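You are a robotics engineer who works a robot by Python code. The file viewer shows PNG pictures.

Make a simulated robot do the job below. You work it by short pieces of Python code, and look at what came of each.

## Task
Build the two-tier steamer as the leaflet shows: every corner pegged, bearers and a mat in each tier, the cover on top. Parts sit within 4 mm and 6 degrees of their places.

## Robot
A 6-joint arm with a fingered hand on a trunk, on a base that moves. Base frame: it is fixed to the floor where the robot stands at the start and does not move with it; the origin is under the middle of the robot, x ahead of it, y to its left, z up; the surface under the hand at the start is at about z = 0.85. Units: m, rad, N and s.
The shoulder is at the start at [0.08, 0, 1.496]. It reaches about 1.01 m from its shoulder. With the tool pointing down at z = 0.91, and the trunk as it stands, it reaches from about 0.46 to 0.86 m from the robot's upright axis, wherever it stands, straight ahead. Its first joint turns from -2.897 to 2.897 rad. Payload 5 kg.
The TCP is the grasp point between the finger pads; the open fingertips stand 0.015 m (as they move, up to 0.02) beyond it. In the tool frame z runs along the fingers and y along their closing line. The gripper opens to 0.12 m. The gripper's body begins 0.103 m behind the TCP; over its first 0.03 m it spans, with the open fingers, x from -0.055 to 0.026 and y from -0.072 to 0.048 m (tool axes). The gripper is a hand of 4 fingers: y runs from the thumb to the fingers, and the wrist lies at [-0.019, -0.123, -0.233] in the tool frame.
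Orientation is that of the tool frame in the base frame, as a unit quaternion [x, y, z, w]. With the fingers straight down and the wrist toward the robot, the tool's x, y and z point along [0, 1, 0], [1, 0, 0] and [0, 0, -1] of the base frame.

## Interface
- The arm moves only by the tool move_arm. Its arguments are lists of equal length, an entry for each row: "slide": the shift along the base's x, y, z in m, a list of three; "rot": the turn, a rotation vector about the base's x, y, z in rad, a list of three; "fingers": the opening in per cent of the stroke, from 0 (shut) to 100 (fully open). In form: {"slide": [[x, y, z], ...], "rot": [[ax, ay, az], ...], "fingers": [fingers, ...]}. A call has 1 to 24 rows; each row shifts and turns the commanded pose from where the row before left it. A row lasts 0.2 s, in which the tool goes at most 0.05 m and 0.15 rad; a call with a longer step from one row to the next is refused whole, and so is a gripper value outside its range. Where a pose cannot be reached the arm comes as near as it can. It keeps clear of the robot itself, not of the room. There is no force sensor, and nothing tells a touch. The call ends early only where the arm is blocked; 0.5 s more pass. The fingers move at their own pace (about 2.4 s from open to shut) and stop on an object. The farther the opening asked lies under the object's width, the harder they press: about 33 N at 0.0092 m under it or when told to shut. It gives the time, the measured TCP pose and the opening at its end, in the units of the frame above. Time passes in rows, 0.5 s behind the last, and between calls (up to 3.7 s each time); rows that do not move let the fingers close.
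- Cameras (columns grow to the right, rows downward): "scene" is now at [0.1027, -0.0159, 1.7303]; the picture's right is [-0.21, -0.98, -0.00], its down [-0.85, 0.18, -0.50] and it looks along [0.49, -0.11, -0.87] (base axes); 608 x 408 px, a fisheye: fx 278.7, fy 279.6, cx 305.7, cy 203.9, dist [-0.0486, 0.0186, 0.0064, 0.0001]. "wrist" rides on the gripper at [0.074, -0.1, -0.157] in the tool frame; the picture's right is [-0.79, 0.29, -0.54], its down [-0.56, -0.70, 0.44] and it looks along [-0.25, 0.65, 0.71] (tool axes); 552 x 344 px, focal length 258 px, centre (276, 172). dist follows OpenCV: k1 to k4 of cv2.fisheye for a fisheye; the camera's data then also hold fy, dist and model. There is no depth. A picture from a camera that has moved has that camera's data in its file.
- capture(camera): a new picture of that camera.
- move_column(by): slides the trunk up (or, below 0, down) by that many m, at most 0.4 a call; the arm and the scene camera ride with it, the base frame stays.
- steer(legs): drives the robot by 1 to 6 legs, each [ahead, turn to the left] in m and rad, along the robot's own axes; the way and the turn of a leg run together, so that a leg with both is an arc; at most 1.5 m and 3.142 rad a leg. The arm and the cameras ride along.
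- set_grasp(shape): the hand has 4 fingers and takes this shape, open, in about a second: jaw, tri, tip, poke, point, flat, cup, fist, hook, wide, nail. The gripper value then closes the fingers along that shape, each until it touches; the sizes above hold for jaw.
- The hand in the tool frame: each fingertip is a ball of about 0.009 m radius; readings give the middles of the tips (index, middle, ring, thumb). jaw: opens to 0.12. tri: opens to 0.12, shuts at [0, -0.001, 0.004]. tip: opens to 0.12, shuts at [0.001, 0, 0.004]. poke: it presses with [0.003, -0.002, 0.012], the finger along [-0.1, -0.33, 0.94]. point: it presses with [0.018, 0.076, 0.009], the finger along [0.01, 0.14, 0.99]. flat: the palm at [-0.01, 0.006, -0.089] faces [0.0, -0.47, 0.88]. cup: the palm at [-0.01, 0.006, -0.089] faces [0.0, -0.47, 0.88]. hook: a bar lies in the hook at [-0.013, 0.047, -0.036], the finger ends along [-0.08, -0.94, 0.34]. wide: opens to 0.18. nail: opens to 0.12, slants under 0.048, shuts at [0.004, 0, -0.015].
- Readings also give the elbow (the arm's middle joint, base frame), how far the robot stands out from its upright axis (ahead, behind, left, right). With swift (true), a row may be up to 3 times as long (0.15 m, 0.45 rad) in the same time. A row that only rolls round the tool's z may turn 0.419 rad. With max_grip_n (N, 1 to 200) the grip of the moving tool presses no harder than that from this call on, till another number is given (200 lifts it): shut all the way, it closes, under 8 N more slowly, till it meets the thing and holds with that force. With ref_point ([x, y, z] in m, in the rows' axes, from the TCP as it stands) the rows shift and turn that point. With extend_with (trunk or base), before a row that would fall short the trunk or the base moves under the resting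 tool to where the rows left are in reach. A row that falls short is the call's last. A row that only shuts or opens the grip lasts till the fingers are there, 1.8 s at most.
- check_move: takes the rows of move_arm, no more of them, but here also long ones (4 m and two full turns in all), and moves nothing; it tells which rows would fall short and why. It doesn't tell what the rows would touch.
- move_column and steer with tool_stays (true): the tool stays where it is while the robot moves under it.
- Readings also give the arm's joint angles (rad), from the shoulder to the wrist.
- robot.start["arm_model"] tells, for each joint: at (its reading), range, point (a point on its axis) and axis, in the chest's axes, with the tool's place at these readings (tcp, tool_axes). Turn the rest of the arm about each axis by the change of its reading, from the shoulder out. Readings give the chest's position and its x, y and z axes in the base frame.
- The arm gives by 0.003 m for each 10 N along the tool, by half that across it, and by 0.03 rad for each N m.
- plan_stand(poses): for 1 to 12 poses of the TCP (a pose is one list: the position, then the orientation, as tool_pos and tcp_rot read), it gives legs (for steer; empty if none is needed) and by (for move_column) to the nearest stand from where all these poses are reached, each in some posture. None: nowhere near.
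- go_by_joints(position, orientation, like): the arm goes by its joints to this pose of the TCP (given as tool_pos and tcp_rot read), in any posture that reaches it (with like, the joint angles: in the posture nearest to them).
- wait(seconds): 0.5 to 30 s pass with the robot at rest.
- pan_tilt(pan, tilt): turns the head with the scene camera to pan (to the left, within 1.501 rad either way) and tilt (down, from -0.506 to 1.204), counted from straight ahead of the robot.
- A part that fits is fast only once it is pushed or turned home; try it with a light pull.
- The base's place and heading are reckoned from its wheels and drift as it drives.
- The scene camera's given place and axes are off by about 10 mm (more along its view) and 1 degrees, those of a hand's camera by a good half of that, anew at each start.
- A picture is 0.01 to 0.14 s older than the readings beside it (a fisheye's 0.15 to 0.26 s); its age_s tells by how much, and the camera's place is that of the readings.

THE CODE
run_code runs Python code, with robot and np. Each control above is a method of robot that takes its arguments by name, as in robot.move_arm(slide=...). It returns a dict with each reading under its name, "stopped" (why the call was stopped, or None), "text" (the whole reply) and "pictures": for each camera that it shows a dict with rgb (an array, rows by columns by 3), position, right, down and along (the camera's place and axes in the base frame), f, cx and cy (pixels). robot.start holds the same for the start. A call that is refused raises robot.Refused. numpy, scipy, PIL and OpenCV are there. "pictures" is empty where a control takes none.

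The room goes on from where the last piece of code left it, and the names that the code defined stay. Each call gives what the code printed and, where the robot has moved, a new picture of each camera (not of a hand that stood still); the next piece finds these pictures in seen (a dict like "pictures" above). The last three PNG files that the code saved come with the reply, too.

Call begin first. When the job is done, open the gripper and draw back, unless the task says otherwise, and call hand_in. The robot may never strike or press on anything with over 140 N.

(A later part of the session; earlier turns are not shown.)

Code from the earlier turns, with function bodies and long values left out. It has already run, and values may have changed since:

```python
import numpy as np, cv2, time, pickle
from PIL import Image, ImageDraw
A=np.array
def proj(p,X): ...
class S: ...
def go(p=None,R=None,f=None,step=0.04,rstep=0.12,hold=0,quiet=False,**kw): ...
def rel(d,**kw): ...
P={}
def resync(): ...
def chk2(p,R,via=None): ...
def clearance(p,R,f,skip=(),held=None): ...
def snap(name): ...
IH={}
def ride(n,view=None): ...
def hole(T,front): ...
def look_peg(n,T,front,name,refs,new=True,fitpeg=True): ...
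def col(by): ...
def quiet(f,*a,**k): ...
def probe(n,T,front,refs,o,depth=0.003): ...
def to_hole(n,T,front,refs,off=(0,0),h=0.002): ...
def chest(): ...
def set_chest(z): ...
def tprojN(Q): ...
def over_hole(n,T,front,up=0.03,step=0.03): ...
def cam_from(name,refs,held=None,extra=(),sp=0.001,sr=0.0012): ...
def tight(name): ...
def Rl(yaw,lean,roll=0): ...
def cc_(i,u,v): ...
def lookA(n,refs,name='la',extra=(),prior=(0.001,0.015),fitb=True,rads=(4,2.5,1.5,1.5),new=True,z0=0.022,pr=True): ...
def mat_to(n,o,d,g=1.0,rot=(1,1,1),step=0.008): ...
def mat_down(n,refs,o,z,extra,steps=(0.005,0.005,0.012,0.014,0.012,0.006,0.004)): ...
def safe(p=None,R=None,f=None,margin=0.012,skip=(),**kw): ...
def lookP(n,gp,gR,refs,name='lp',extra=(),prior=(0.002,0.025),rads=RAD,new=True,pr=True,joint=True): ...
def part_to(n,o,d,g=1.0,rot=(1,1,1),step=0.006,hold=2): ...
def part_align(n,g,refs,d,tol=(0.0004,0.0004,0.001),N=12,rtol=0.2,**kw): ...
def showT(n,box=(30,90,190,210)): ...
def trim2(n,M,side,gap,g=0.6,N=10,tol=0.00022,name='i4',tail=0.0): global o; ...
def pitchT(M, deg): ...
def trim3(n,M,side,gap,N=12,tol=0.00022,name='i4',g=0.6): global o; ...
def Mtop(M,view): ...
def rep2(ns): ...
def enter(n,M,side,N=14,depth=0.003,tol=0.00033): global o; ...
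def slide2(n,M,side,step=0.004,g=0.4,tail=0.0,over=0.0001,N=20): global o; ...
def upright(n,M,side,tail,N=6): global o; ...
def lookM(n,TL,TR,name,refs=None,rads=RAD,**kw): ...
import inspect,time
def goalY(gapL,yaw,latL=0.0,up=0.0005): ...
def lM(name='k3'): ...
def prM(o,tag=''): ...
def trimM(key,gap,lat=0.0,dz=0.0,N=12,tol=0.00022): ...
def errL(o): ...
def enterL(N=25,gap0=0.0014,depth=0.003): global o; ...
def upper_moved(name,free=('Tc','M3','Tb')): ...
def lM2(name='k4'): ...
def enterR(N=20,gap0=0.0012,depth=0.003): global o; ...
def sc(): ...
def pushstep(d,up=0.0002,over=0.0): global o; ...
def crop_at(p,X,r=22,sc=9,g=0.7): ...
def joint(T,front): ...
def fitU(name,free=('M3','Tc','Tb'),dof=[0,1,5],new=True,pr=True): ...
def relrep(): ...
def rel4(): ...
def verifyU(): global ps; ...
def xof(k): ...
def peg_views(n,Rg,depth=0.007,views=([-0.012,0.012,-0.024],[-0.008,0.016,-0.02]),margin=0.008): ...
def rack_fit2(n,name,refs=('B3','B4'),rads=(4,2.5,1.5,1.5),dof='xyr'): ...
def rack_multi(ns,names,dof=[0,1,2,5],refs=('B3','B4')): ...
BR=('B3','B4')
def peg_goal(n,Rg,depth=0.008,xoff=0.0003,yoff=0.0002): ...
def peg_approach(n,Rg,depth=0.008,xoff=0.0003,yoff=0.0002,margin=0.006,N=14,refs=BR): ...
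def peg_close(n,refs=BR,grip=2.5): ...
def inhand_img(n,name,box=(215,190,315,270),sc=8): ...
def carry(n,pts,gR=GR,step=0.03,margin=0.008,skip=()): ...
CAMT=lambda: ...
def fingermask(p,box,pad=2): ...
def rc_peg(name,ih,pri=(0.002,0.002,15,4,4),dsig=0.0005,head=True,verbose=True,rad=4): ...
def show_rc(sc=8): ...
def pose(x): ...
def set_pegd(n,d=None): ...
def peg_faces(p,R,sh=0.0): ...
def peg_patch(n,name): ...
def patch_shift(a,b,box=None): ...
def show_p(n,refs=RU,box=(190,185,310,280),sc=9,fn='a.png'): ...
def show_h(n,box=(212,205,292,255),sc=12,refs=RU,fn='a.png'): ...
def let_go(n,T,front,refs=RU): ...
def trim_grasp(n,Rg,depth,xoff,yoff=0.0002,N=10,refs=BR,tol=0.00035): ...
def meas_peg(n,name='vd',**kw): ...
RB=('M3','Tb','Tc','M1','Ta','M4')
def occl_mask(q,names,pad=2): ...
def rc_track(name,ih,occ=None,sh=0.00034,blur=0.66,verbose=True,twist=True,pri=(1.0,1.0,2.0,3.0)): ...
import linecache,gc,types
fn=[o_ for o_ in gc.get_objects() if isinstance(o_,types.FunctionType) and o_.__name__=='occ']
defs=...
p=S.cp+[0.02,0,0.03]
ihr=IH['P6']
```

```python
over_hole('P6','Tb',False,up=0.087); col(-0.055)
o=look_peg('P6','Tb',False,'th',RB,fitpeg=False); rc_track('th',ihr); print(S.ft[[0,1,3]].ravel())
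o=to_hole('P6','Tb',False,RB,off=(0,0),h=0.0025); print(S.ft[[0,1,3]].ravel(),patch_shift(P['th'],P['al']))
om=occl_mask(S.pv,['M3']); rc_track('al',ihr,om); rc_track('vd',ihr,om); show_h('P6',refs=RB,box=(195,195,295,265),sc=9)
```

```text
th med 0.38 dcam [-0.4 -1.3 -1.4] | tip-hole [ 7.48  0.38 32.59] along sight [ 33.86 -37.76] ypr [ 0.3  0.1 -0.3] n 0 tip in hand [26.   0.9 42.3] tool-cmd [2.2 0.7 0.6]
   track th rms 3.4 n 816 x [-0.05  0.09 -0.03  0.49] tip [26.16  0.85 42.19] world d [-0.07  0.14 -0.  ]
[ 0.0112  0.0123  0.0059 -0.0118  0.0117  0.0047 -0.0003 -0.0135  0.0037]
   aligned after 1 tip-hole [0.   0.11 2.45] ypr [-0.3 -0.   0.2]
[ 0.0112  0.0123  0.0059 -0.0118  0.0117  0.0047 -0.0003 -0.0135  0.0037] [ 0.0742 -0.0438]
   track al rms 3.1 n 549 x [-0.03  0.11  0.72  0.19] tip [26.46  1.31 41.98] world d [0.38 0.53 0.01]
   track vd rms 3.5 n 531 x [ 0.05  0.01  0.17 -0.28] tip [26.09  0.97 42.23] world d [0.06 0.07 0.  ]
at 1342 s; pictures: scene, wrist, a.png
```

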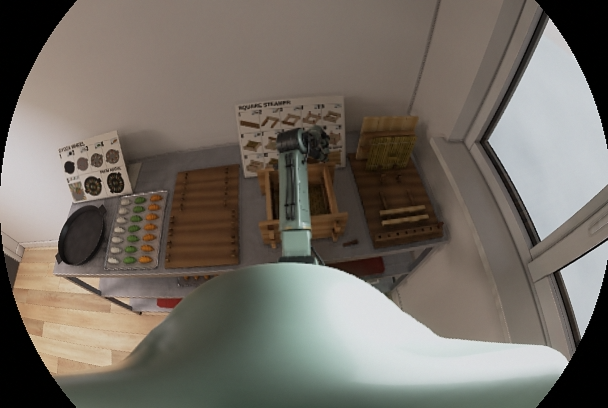

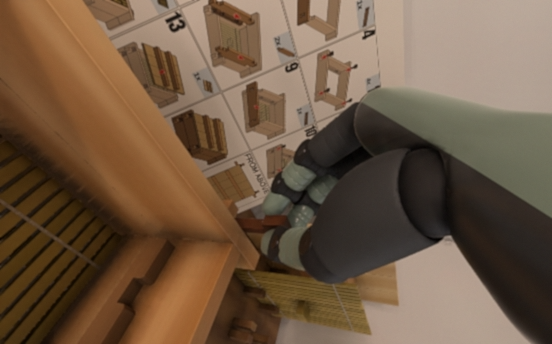

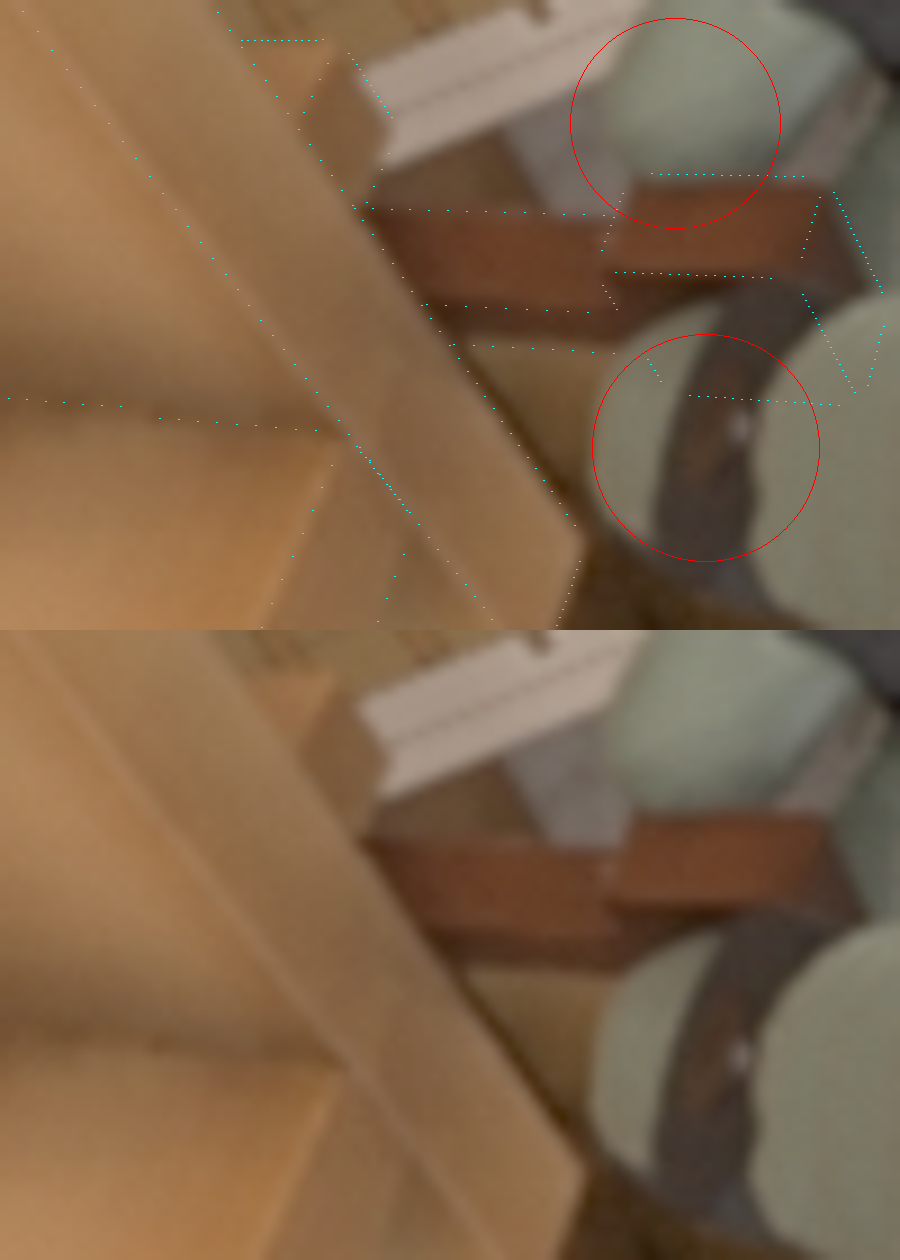

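```python
ok,o=probe('P6','Tb',False,RB,o); print(ok,S.ft[[0,1,3]].ravel()); show_h('P6',refs=RB,box=(195,195,295,265),sc=9)
```

```text
down: tip-hole [ 0.3   0.24 -0.57] shift [-0.16  0.02] w 0.0058
   down: tip-hole [ 0.51  0.16 -1.4 ] shift [ 0.15 -0.07] w 0.0058
   down: tip-hole [ 0.17  0.33 -3.09] shift [ 1.37 -0.49] w 0.0059
False [ 0.0112  0.0123  0.0059 -0.0118  0.0117  0.0047 -0.0003 -0.0135  0.0037]
at 1344 s; pictures: scene, wrist, a.png
```

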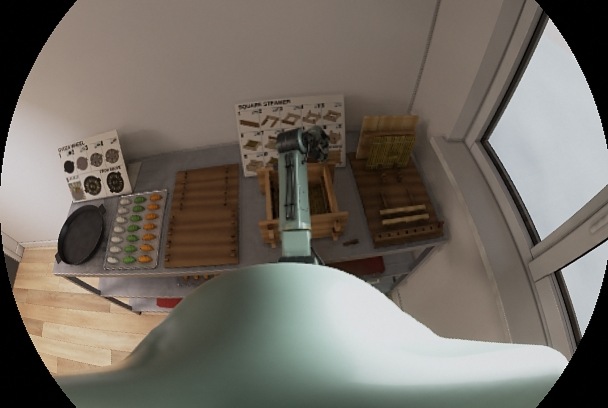

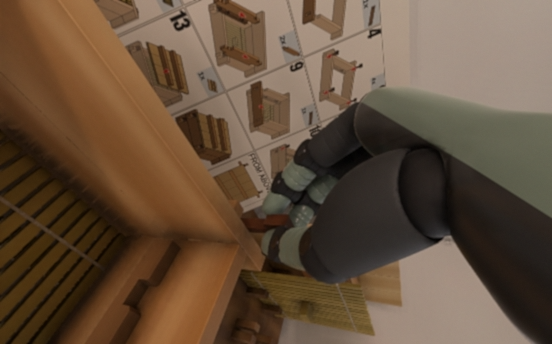

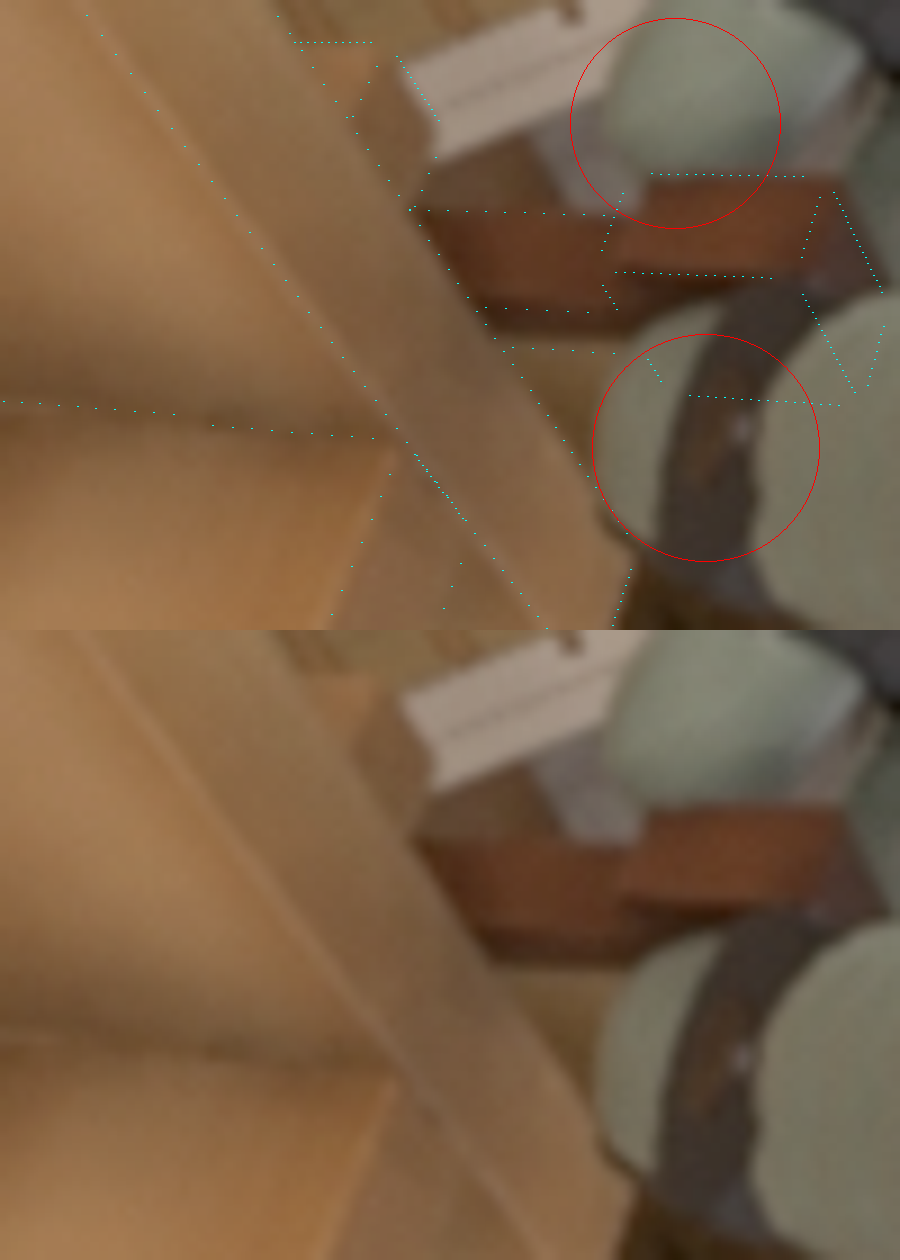

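```python
hd=IH['P6'][0]+IH['P6'][1][:,2]*0.046; k=np.diff(tprojN(A([hd,hd+IH['P6'][1][:,2]*0.001])),axis=0)[0]; print('px per mm',k)
P['touch']=P['pr']; d_touch=o['d'][2]; s_touch=patch_shift(P['ref'],P['touch'])
col(0.005); snap('up'); s_up=patch_shift(P['ref'],P['up']); print(s_touch,s_up,patch_shift(P['touch'],P['up']),S.ft[[0,1,3]].ravel())
go(S.cp+[0.003,0,0.0],step=0.003,hold=1,quiet=True); col(0.03)
newd=S.pegd+d_touch+(s_touch[0]-s_up[0])/k[0]*1e-3; print('new depth',newd*1e3)
ih=(IH['P6'][0]+IH['P6'][1][:,2]*s_up[0]/k[0]*1e-3,IH['P6'][1]); IH['P6']=ih; set_pegd('P6',newd)
o=look_peg('P6','Tb',False,'th',RB,fitpeg=False); ih=rc_track('th',IH['P6']); ih=rc_track('th',ih); IH['P6']=ih; print('head',np.round((ih[0]+ih[1][:,2]*0.046)*1e3,1)); show_rc()
ride('P6','th'); o=look_peg('P6','Tb',False,'th',RB,fitpeg=False,new=False); show_h('P6',refs=RB,box=(195,195,295,265),sc=9)
```

```text
px per mm [1.2059 0.0496]
[ 1.367  -0.4882] [ 1.1317 -0.8019] [-0.0515 -0.2975] [ 0.0112  0.0123  0.0059 -0.0118  0.0117  0.0047 -0.0003 -0.0135  0.0037]
new depth 46.65996529582193
   th med 0.24 dcam [-1.4 -1.6 -1.5] | tip-hole [ 1.54  1.97 33.7 ] along sight [ 28.02 -37.54] ypr [-0.3 -0.1  0.3] n 0 tip in hand [26.2 -0.5 38.6] tool-cmd [1.7 0.6 0.2]
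   track th rms 3.4 n 828 x [-0.65  0.22  0.04  0.99] tip [26.8  -0.18 38.2 ] world d [0.33 0.71 0.01]
   track th rms 3.4 n 829 x [ 0.02  0.03  0.04 -0.06] tip [26.83 -0.2  38.17] world d [-0.02  0.04 -0.  ]
head [0.3 0.8 0.6]
   th med 0.24 dcam [-1.4 -1.6 -1.5] | tip-hole [ 1.87  2.71 33.71] along sight [ 28.45 -36.61] ypr [ 0.6 -0.1  0.2] n 0 tip in hand [26.8 -0.2 38.2] tool-cmd [1.7 0.6 0.2]
at 1346 s; pictures: scene, wrist, a.png
```

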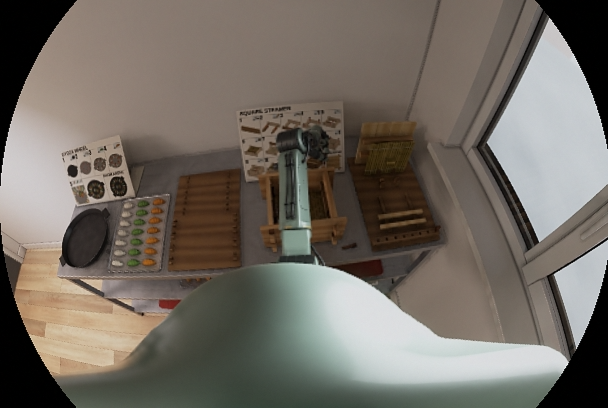

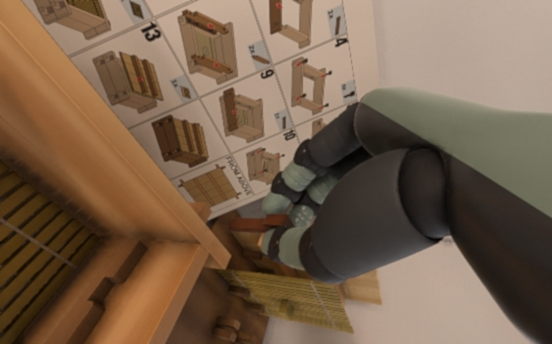

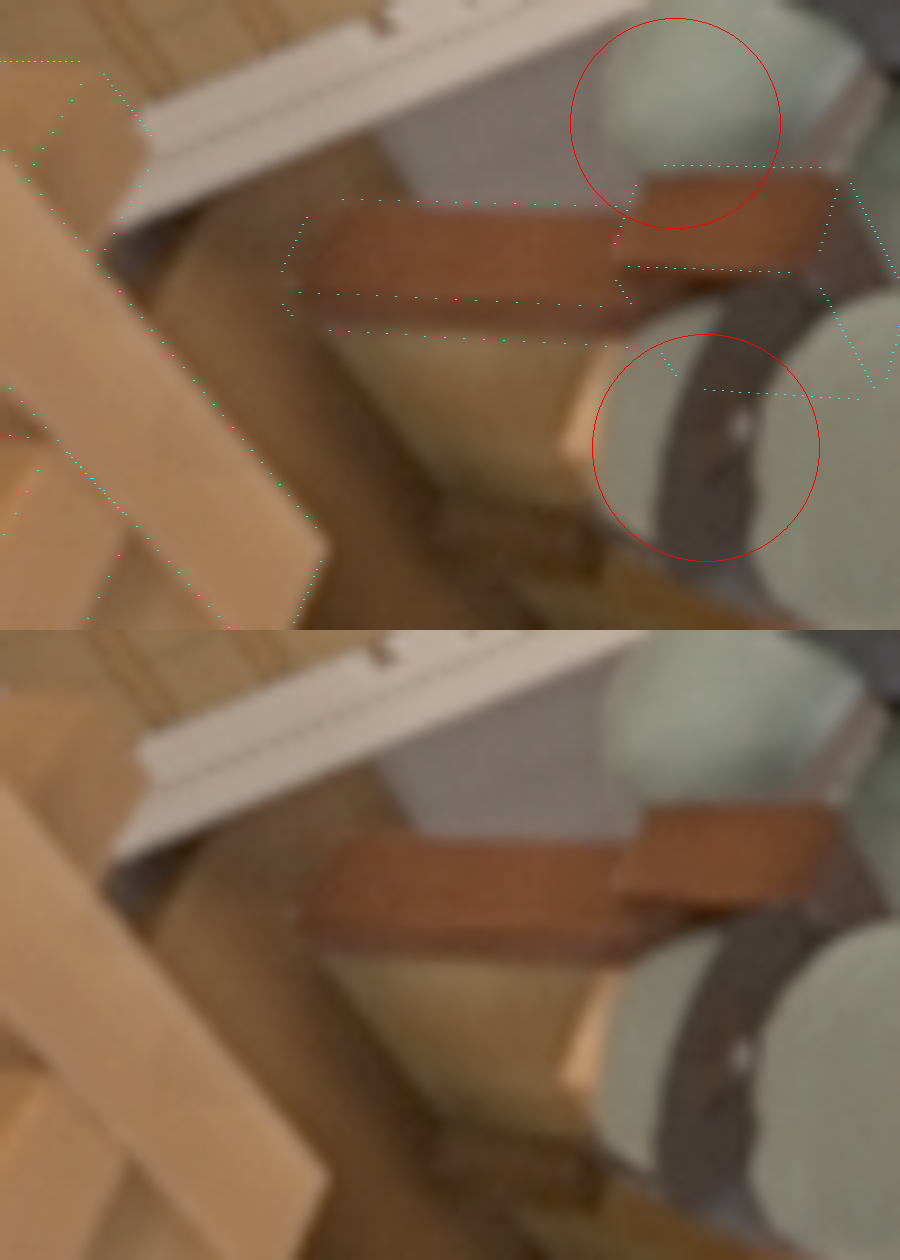

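```python
set_pegd('P6',0.04685); ihr=IH['P6']; peg_patch('P6','th')
o=to_hole('P6','Tb',False,RB,off=(0,0),h=0.002); print(S.ft[[0,1,3]].ravel(),patch_shift(P['th'],P['al']))
def probe2(n,T,front,refs,o,depth=0.0035):
    P['ref']=P['al']
    for k in range(10):
        d=o['d'][2]
        if d<-depth: return True,o
        col(-(d+0.0003) if d>0.0005 else -0.001); o=quiet(look_peg,n,T,front,'pr',refs,fitpeg=False); s_=patch_shift(P['ref'],P['pr'])
        print('   down: tip-hole',np.round(o['d']*1e3,2),'shift',np.round(s_,2),'w',S.w)
        if np.linalg.norm(s_)>0.5: return False,o
    return False,o
ok,o=probe2('P6','Tb',False,RB,o); print(ok,S.ft[[0,1,3]].ravel()); show_h('P6',refs=RB,box=(195,195,295,265),sc=9)
```

```text
aligned after 1 tip-hole [-0.05 -0.11  1.96] ypr [ 0.6 -0.1  0.2]
[ 0.0112  0.0123  0.0059 -0.0118  0.0117  0.0047 -0.0003 -0.0135  0.0037] [-0.1463  0.0014]
   down: tip-hole [-0.32 -0.39 -0.18] shift [ 0.14 -0.02] w 0.0059
   down: tip-hole [-0.23 -0.35 -0.32] shift [ 0.18 -0.01] w 0.0059
   down: tip-hole [-0.06 -0.37 -1.43] shift [ 0.19 -0.08] w 0.0059
   down: tip-hole [-0.16 -0.22 -2.44] shift [ 0.23 -0.02] w 0.0059
   down: tip-hole [ 0.   -0.22 -3.46] shift [ 0.36 -0.04] w 0.0059
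   down: tip-hole [-0.   -0.18 -4.86] shift [ 0.26 -0.08] w 0.0059
True [ 0.0112  0.0123  0.0059 -0.0118  0.0117  0.0047 -0.0003 -0.0135  0.0037]
at 1352 s; pictures: scene, wrist, a.png
```

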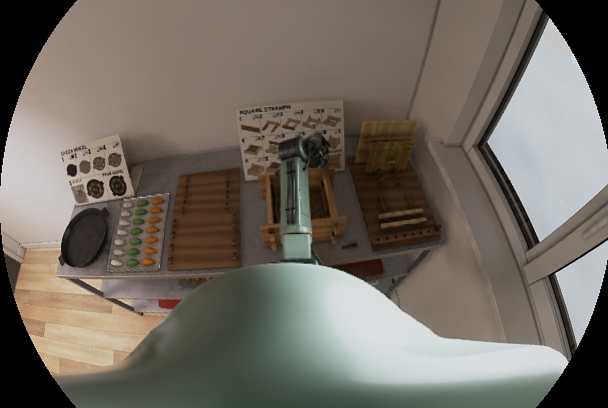

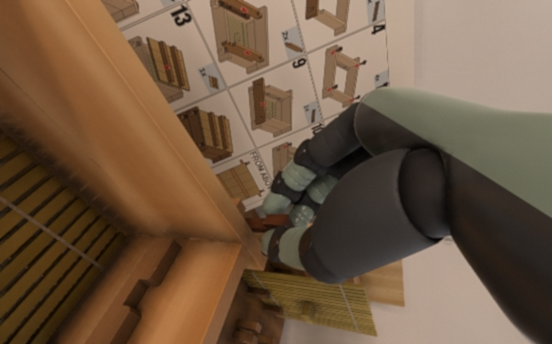

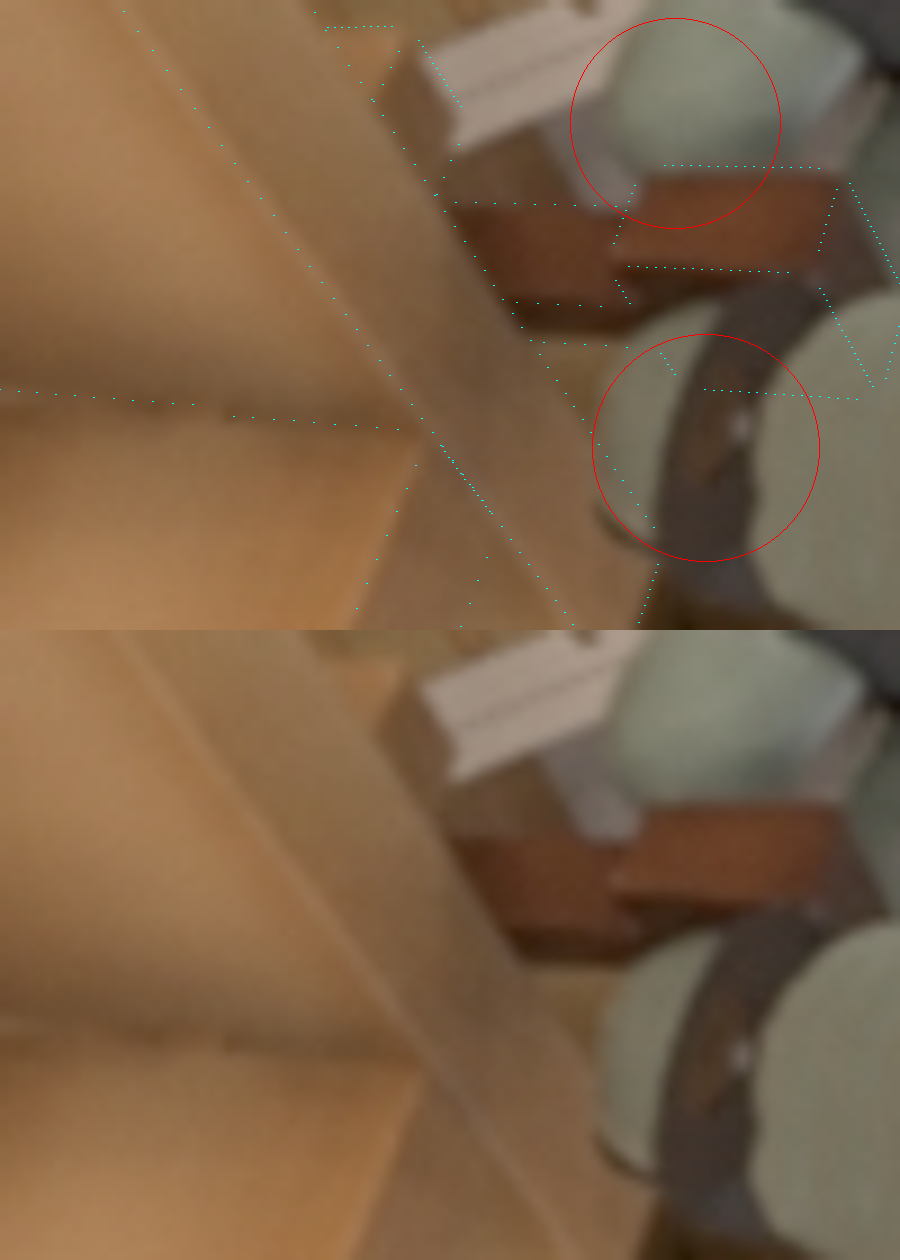

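```python
def sink2(n,T,front,refs,o,clear=0.0015):
    while True:
        c=(S.tp+S.tR@S.ft[0 if front else 3])[2]-0.009-0.9907
        print('   sink: tip-hole',np.round(o['d']*1e3,2),'finger over board %.1f'%(c*1e3))
        if c<clear+0.0008 or o['d'][2]<-0.016: return o
        col(-min(0.003,c-clear)); o=quiet(look_peg,n,T,front,'pr',refs,fitpeg=False); s_=patch_shift(P['ref'],P['pr'])
        if np.linalg.norm(s_)>1.2: print('   resisting',s_); return o
o=sink2('P6','Tb',False,RB,o)
if o['d'][2]<-0.009:
    let_go('P6','Tb',False,RB); col(0.015)
    safe(A([0.665,-0.17,1.06]),Rl(1.8,-10,-10),quiet=True,hold=2); snap('lg'); tight('lg'); S.pv,_=cam_from('lg',RB); u=np.round(proj(S.pv,hole('Tb',0))).astype(int); show_h('P6',refs=RB,box=(u[0]-50,u[1]-35,u[0]+50,u[1]+30),sc=9)
```

```text
sink: tip-hole [-0.   -0.18 -4.86] finger over board 9.9
   sink: tip-hole [ 0.34 -0.09 -7.62] finger over board 7.1
   sink: tip-hole [  0.04  -0.08 -11.01] finger over board 3.8
   sink: tip-hole [ -0.02  -0.03 -12.9 ] finger over board 1.8
at 1359 s; pictures: scene, wrist, a.png
```

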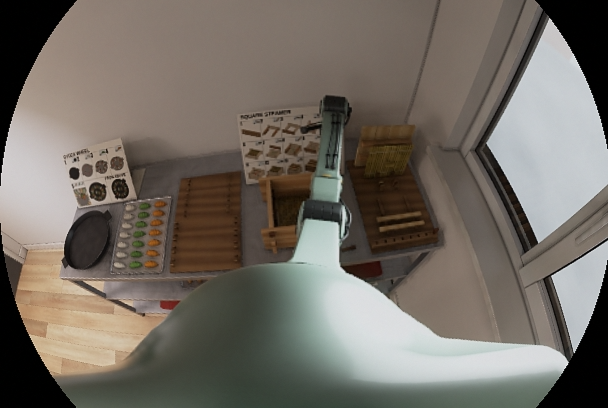

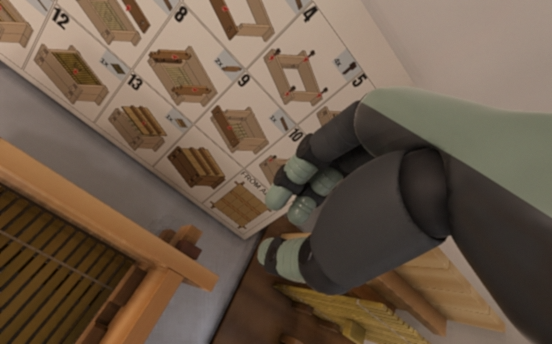

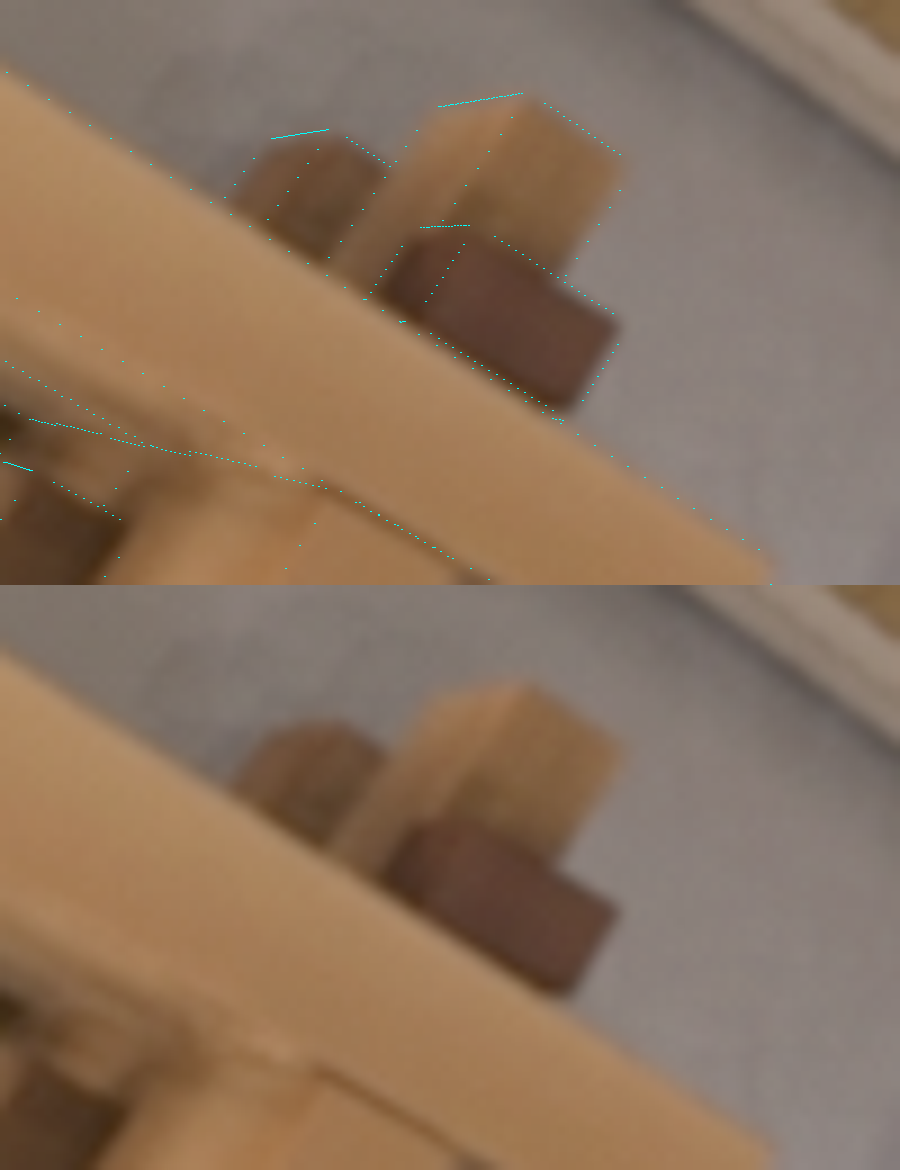

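```python
Rg=Rl(1.8,0,-44); pg=peg_goal('P7',Rg,0.0075,0.001)
for dz in (0,0.02,0.036): print(clearance(pg+[0,0,dz],Rg,18,skip=('pegs','rwall'))[:2],clearance(pg+[0,0,dz],Rg,18,skip=('pegs',))[:2])
safe(A([0.55,-0.22,1.07]),Rl(1.8,0,-30),quiet=True); safe(A([0.42,-0.32,1.06]),Rg,quiet=True); safe(A([0.39,-0.44,0.98]),Rg,quiet=True,skip=('pegs',))
set_chest(1.43); go(hold=2,quiet=True); col(-0.004); resync(); print(chk2(pg,Rg))
peg_approach('P7',Rg,depth=0.0075,xoff=0.001,N=6); print(S.r['stands out'])
```

```text
(np.float64(0.034842407633702444), 'sill') (np.float64(0.010201734027737006), 'rwall')
(np.float64(0.025299459383018176), 'sill') (np.float64(0.010201734027737006), 'rwall')
(np.float64(0.021958173759302077), 'sill') (np.float64(0.010201734027737006), 'rwall')
   (aim offset [ 4.6 -2.3  5.7] mm, no stop)
chest [-0.1185, -0.0004, 1.4323] elbow [0.0382, -0.0779, 1.0423]
t 1367.7 p [ 0.3947 -0.442   0.9861] err mm [ 4.7 -2.   6.1] rot err deg [ 0.31 -0.08  0.16] w 0.0215
every row is in reach
   rack fit med 0.23 n 58 p [ 375.34 -554.55  862.2 ] yaw 93.5 dcam [-0.1 -1.3  1. ]
   at grasp err (world) [ 0.13  0.49 -0.49] 5 rot err [-0.13 -0.05  0.08] [ 0.0116  0.0183  0.005  -0.0123  0.0199  0.004  -0.0002 -0.0212  0.0043]
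[0.562, 0.296, 0.338, 0.577]
at 1376 s; pictures: scene, wrist, a.png
```

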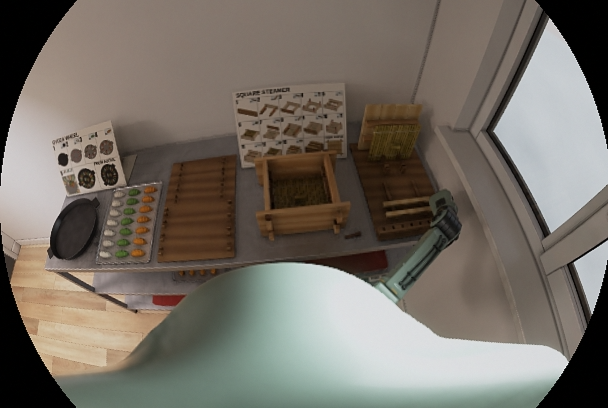

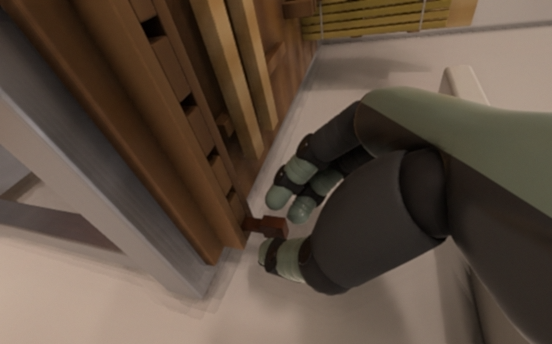

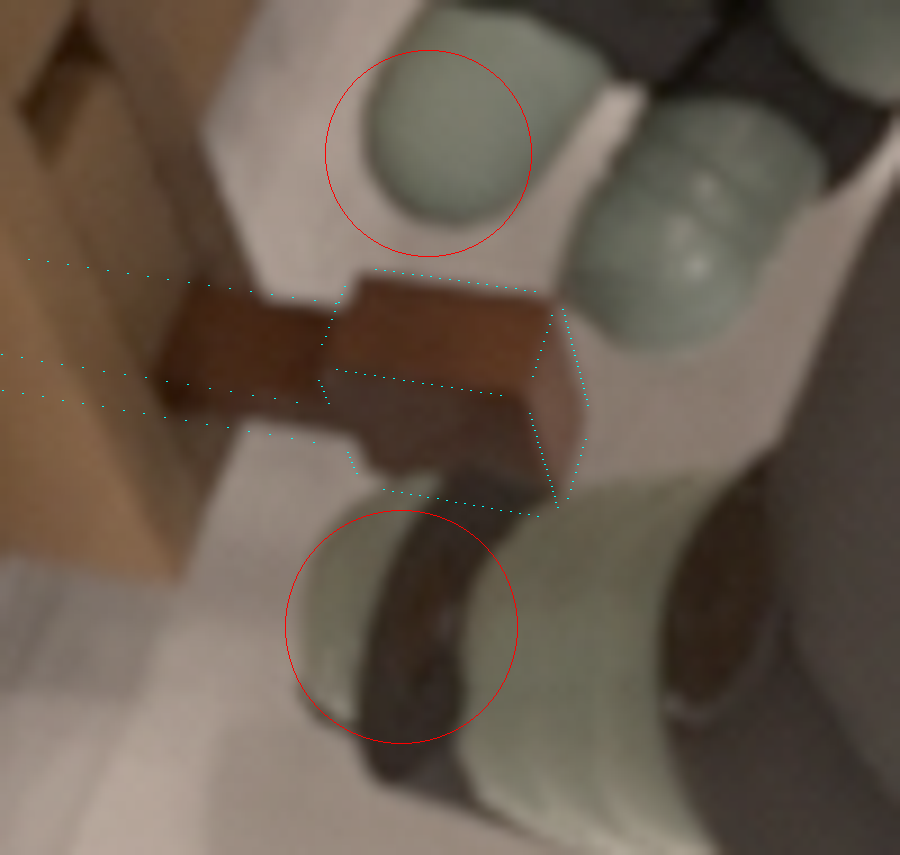

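```python
col(-0.002); snap('va'); tight('va'); cam_from('va',BR); print(np.round((S.tp-peg_goal('P7',Rg,0.0095,0.001))*1e3,2))
im=peg_close('P7'); col(0.012); col(0.020); snap('vc'); print('   w',S.w,S.ft[[0,1,3]].ravel())
Image.fromarray(np.hstack([im,inhand_img('P7','vc')])).save('c.png')
rel([0,0.012,0.015],step=0.01,hold=2,quiet=True); snap('vd'); print('   w',S.w,S.ft[[0,1,3]].ravel()); meas_peg('P7')
```

```text
[0.04 0.52 0.73]
   w 0.0069 [ 0.0103  0.0116  0.0054 -0.0121  0.0141  0.0038 -0.0001 -0.0135  0.004 ] tip in hand [32.4 -0.4 36.8] depth 49.0
   w 0.0069 [ 0.0121  0.0111  0.0046 -0.0121  0.0141  0.0038 -0.0001 -0.0135  0.004 ]
   w 0.007 [ 0.0121  0.0111  0.0046 -0.0121  0.0141  0.0038 -0.0001 -0.0135  0.004 ]
vd rms 5.16 tip [32.55 -2.23 36.64] depth 48.96 ypr world [97.3 -1.1  4.4] head [0.2 1.3 4.1] blur 0.66 shrink 0.40 sd [0.01 0.02 0.27 0.06 0.09 0.01 0.  ]
at 1381 s; pictures: scene, wrist, c.png, a.png
```

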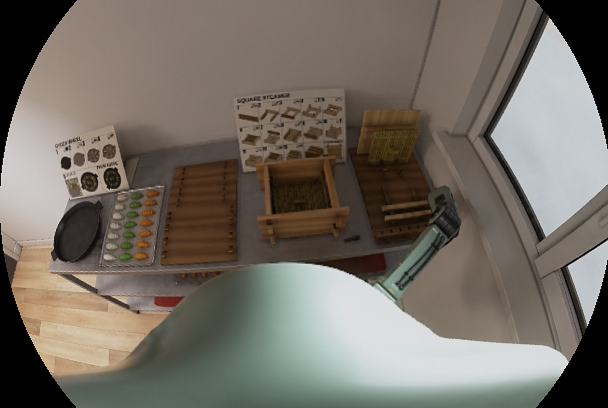

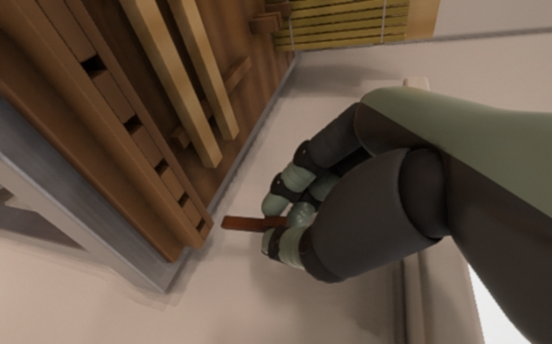

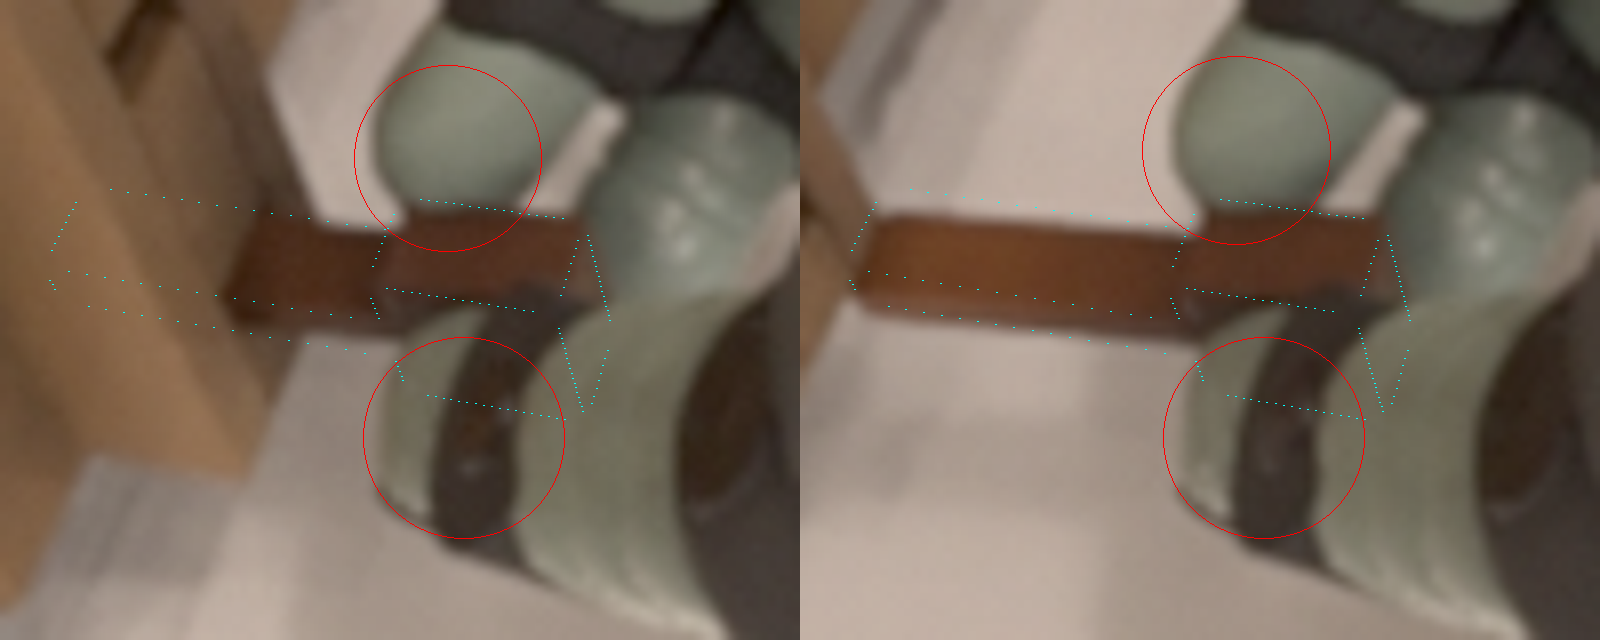

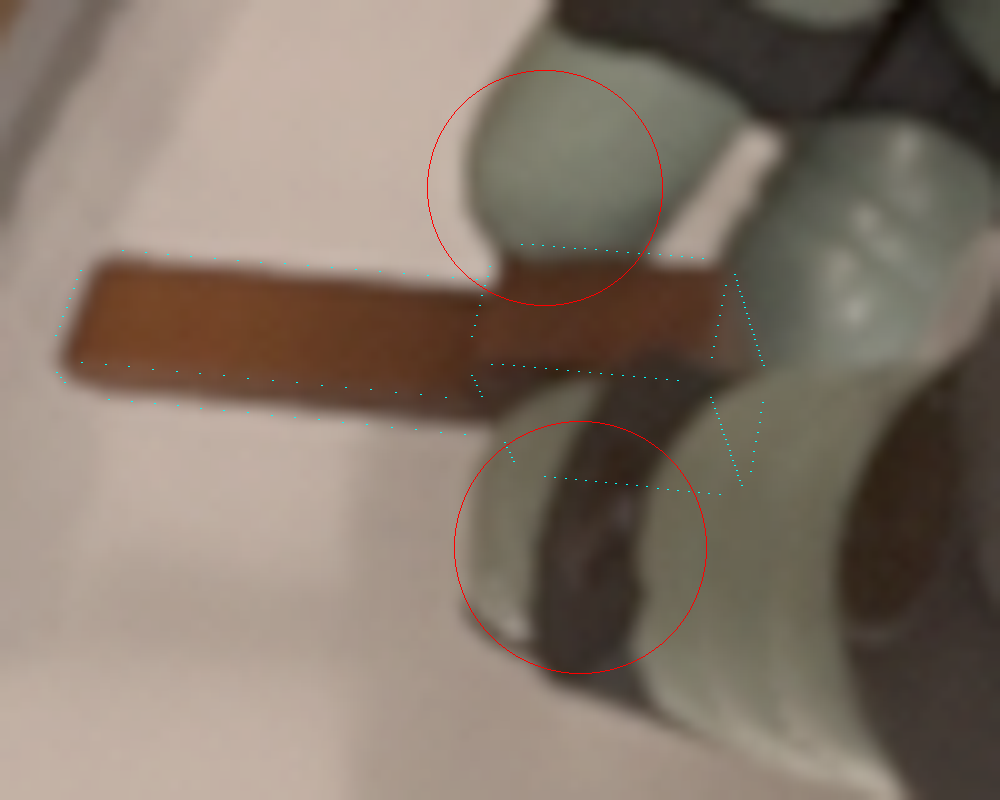

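```python
ihr=IH['P7']; rc_track('vd',ihr)
rel([0,0.05,0.01],step=0.015,quiet=True)
carry('P7',[[0.39,-0.42,0.98]],skip=('pegs',)); carry('P7',[[0.44,-0.30,1.03]])
set_chest(1.49); go(hold=2,quiet=True); col(-0.004); resync()
carry('P7',[[0.58,0.04,1.03]]); over_hole('P7','Tc',False,up=0.032)
RL=('M3','Tb','Tc','M1','Td','M4')
o=look_peg('P7','Tc',False,'th',RL,fitpeg=False); print(S.ft[[0,1,3]].ravel()); ih=rc_track('th',ihr); ih=rc_track('th',ih)
show_h('P7',refs=RL,box=(195,195,295,265),sc=9); show_p('P7',refs=RL,box=(0,0,420,344),sc=3,fn='b.png')
```

```text
track vd rms 4.2 n 887 x [-0.06 -0.19 -0.13  1.15] tip [32.3  -2.06 36.89] world d [ 0.18 -0.35 -0.  ]
chest [-0.1212, 0.0006, 1.4909] elbow [0.0293, -0.0302, 1.0907]
t 1387.0 p [ 0.4392 -0.2986  1.0808] err mm [ 0.6 -1.4  1.8] rot err deg [-0.18  0.1  -0.08] w 0.0069
   th med 0.24 dcam [-1.2 -1.5 -0.8] | tip-hole [ 1.65 -0.93 30.1 ] along sight [ 29.03 -54.17] ypr [ 0.2 -0.  -0.2] n 0 tip in hand [32.6 -2.2 36.6] tool-cmd [-3.5 -0.9 -1.9]
[ 0.0121  0.0111  0.0046 -0.0121  0.0141  0.0038 -0.0001 -0.0135  0.004 ]
   track th rms 5.3 n 881 x [-0.42 -0.39 -2.27  3.45] tip [31.41 -2.89 37.74] world d [-0.76 -1.54 -0.04]
   track th rms 5.3 n 883 x [-0.02 -0.02 -0.04  0.19] tip [31.38 -2.88 37.78] world d [ 0.01 -0.05  0.  ]
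at 1393 s; pictures: scene, wrist, a.png, b.png
```

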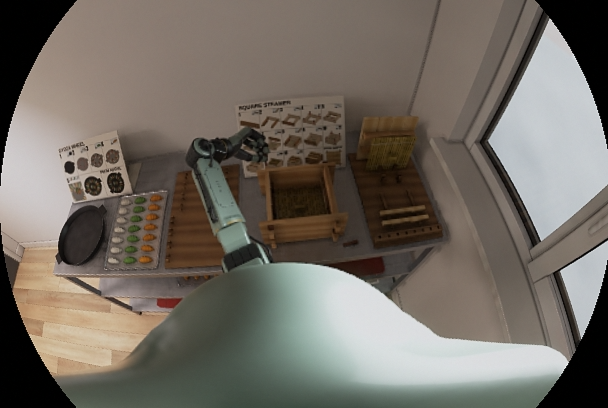

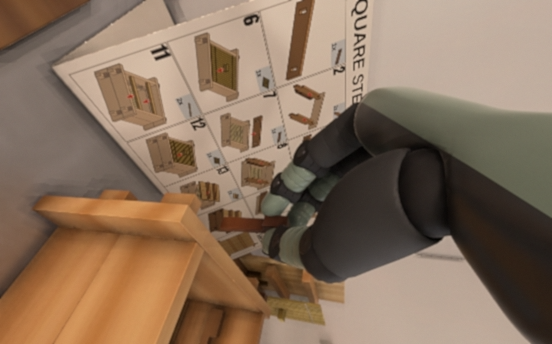

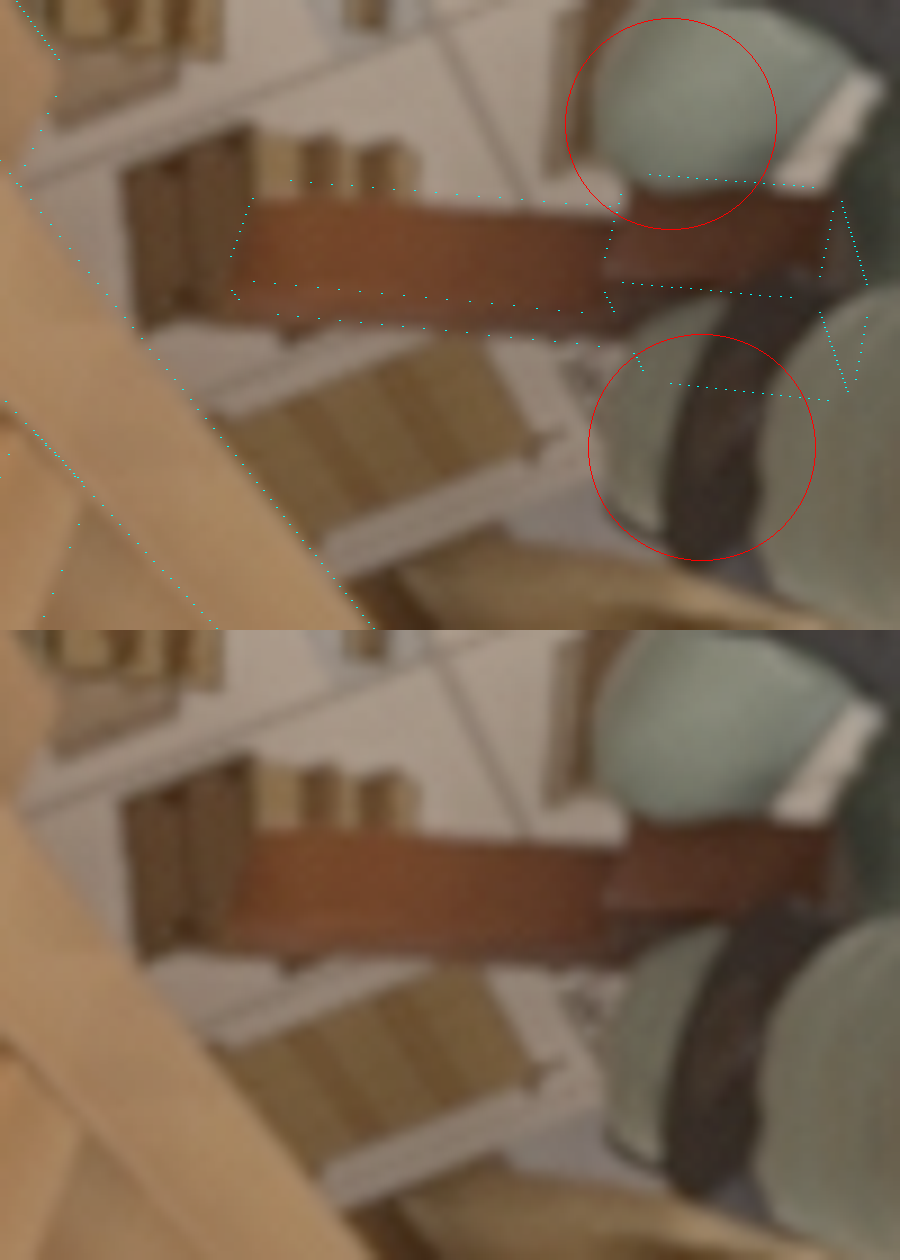

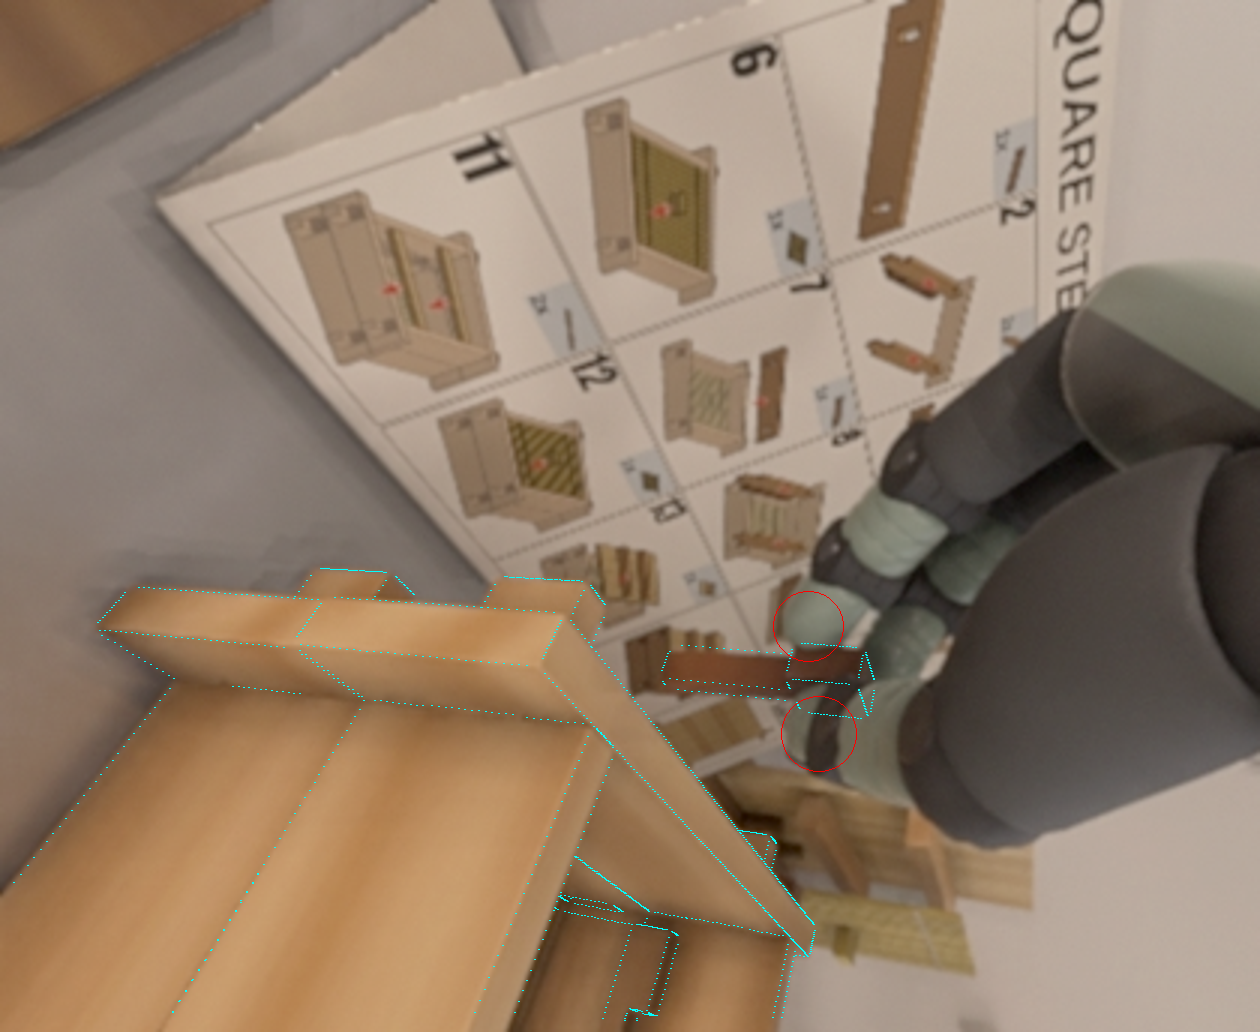

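```python
IH['P7']=ih; ims=[]; trk=[]
for i in range(4):
    col(0.014); snap('t%d'%i); a=rc_track('t%d'%i,ih); trk.append(a); ims.append(rc_peg.im)
print(S.ft[[0,1,3]].ravel(),chest())
h=min(i.shape[0] for i in ims); w=min(i.shape[1] for i in ims); im=np.vstack([i[:h,:w] for i in ims]); Image.fromarray(im).resize((w*6,im.shape[0]*6),Image.BICUBIC).save('a.png')
```

```text
track t0 rms 5.9 n 907 x [ 0.43  0.63  1.07 -4.22] tip [32.32 -3.23 36.86] world d [-0.27  1.33 -0.04]
   track t1 rms 5.5 n 908 x [ 0.54  0.8   1.22 -5.71] tip [32.53 -3.41 36.66] world d [-0.44  1.63 -0.06]
   track t2 rms 6.9 n 907 x [ 0.44  0.74  1.04 -5.65] tip [32.43 -3.37 36.75] world d [-0.4   1.5  -0.05]
   track t3 rms 7.1 n 909 x [ 0.17  0.89  0.62 -3.23] tip [32.58 -3.59 36.61] world d [-0.61  1.71 -0.08]
[ 0.0121  0.0111  0.0046 -0.0121  0.0141  0.0038 -0.0001 -0.0135  0.004 ] 1.5425
at 1396 s; pictures: scene, wrist, a.png
```

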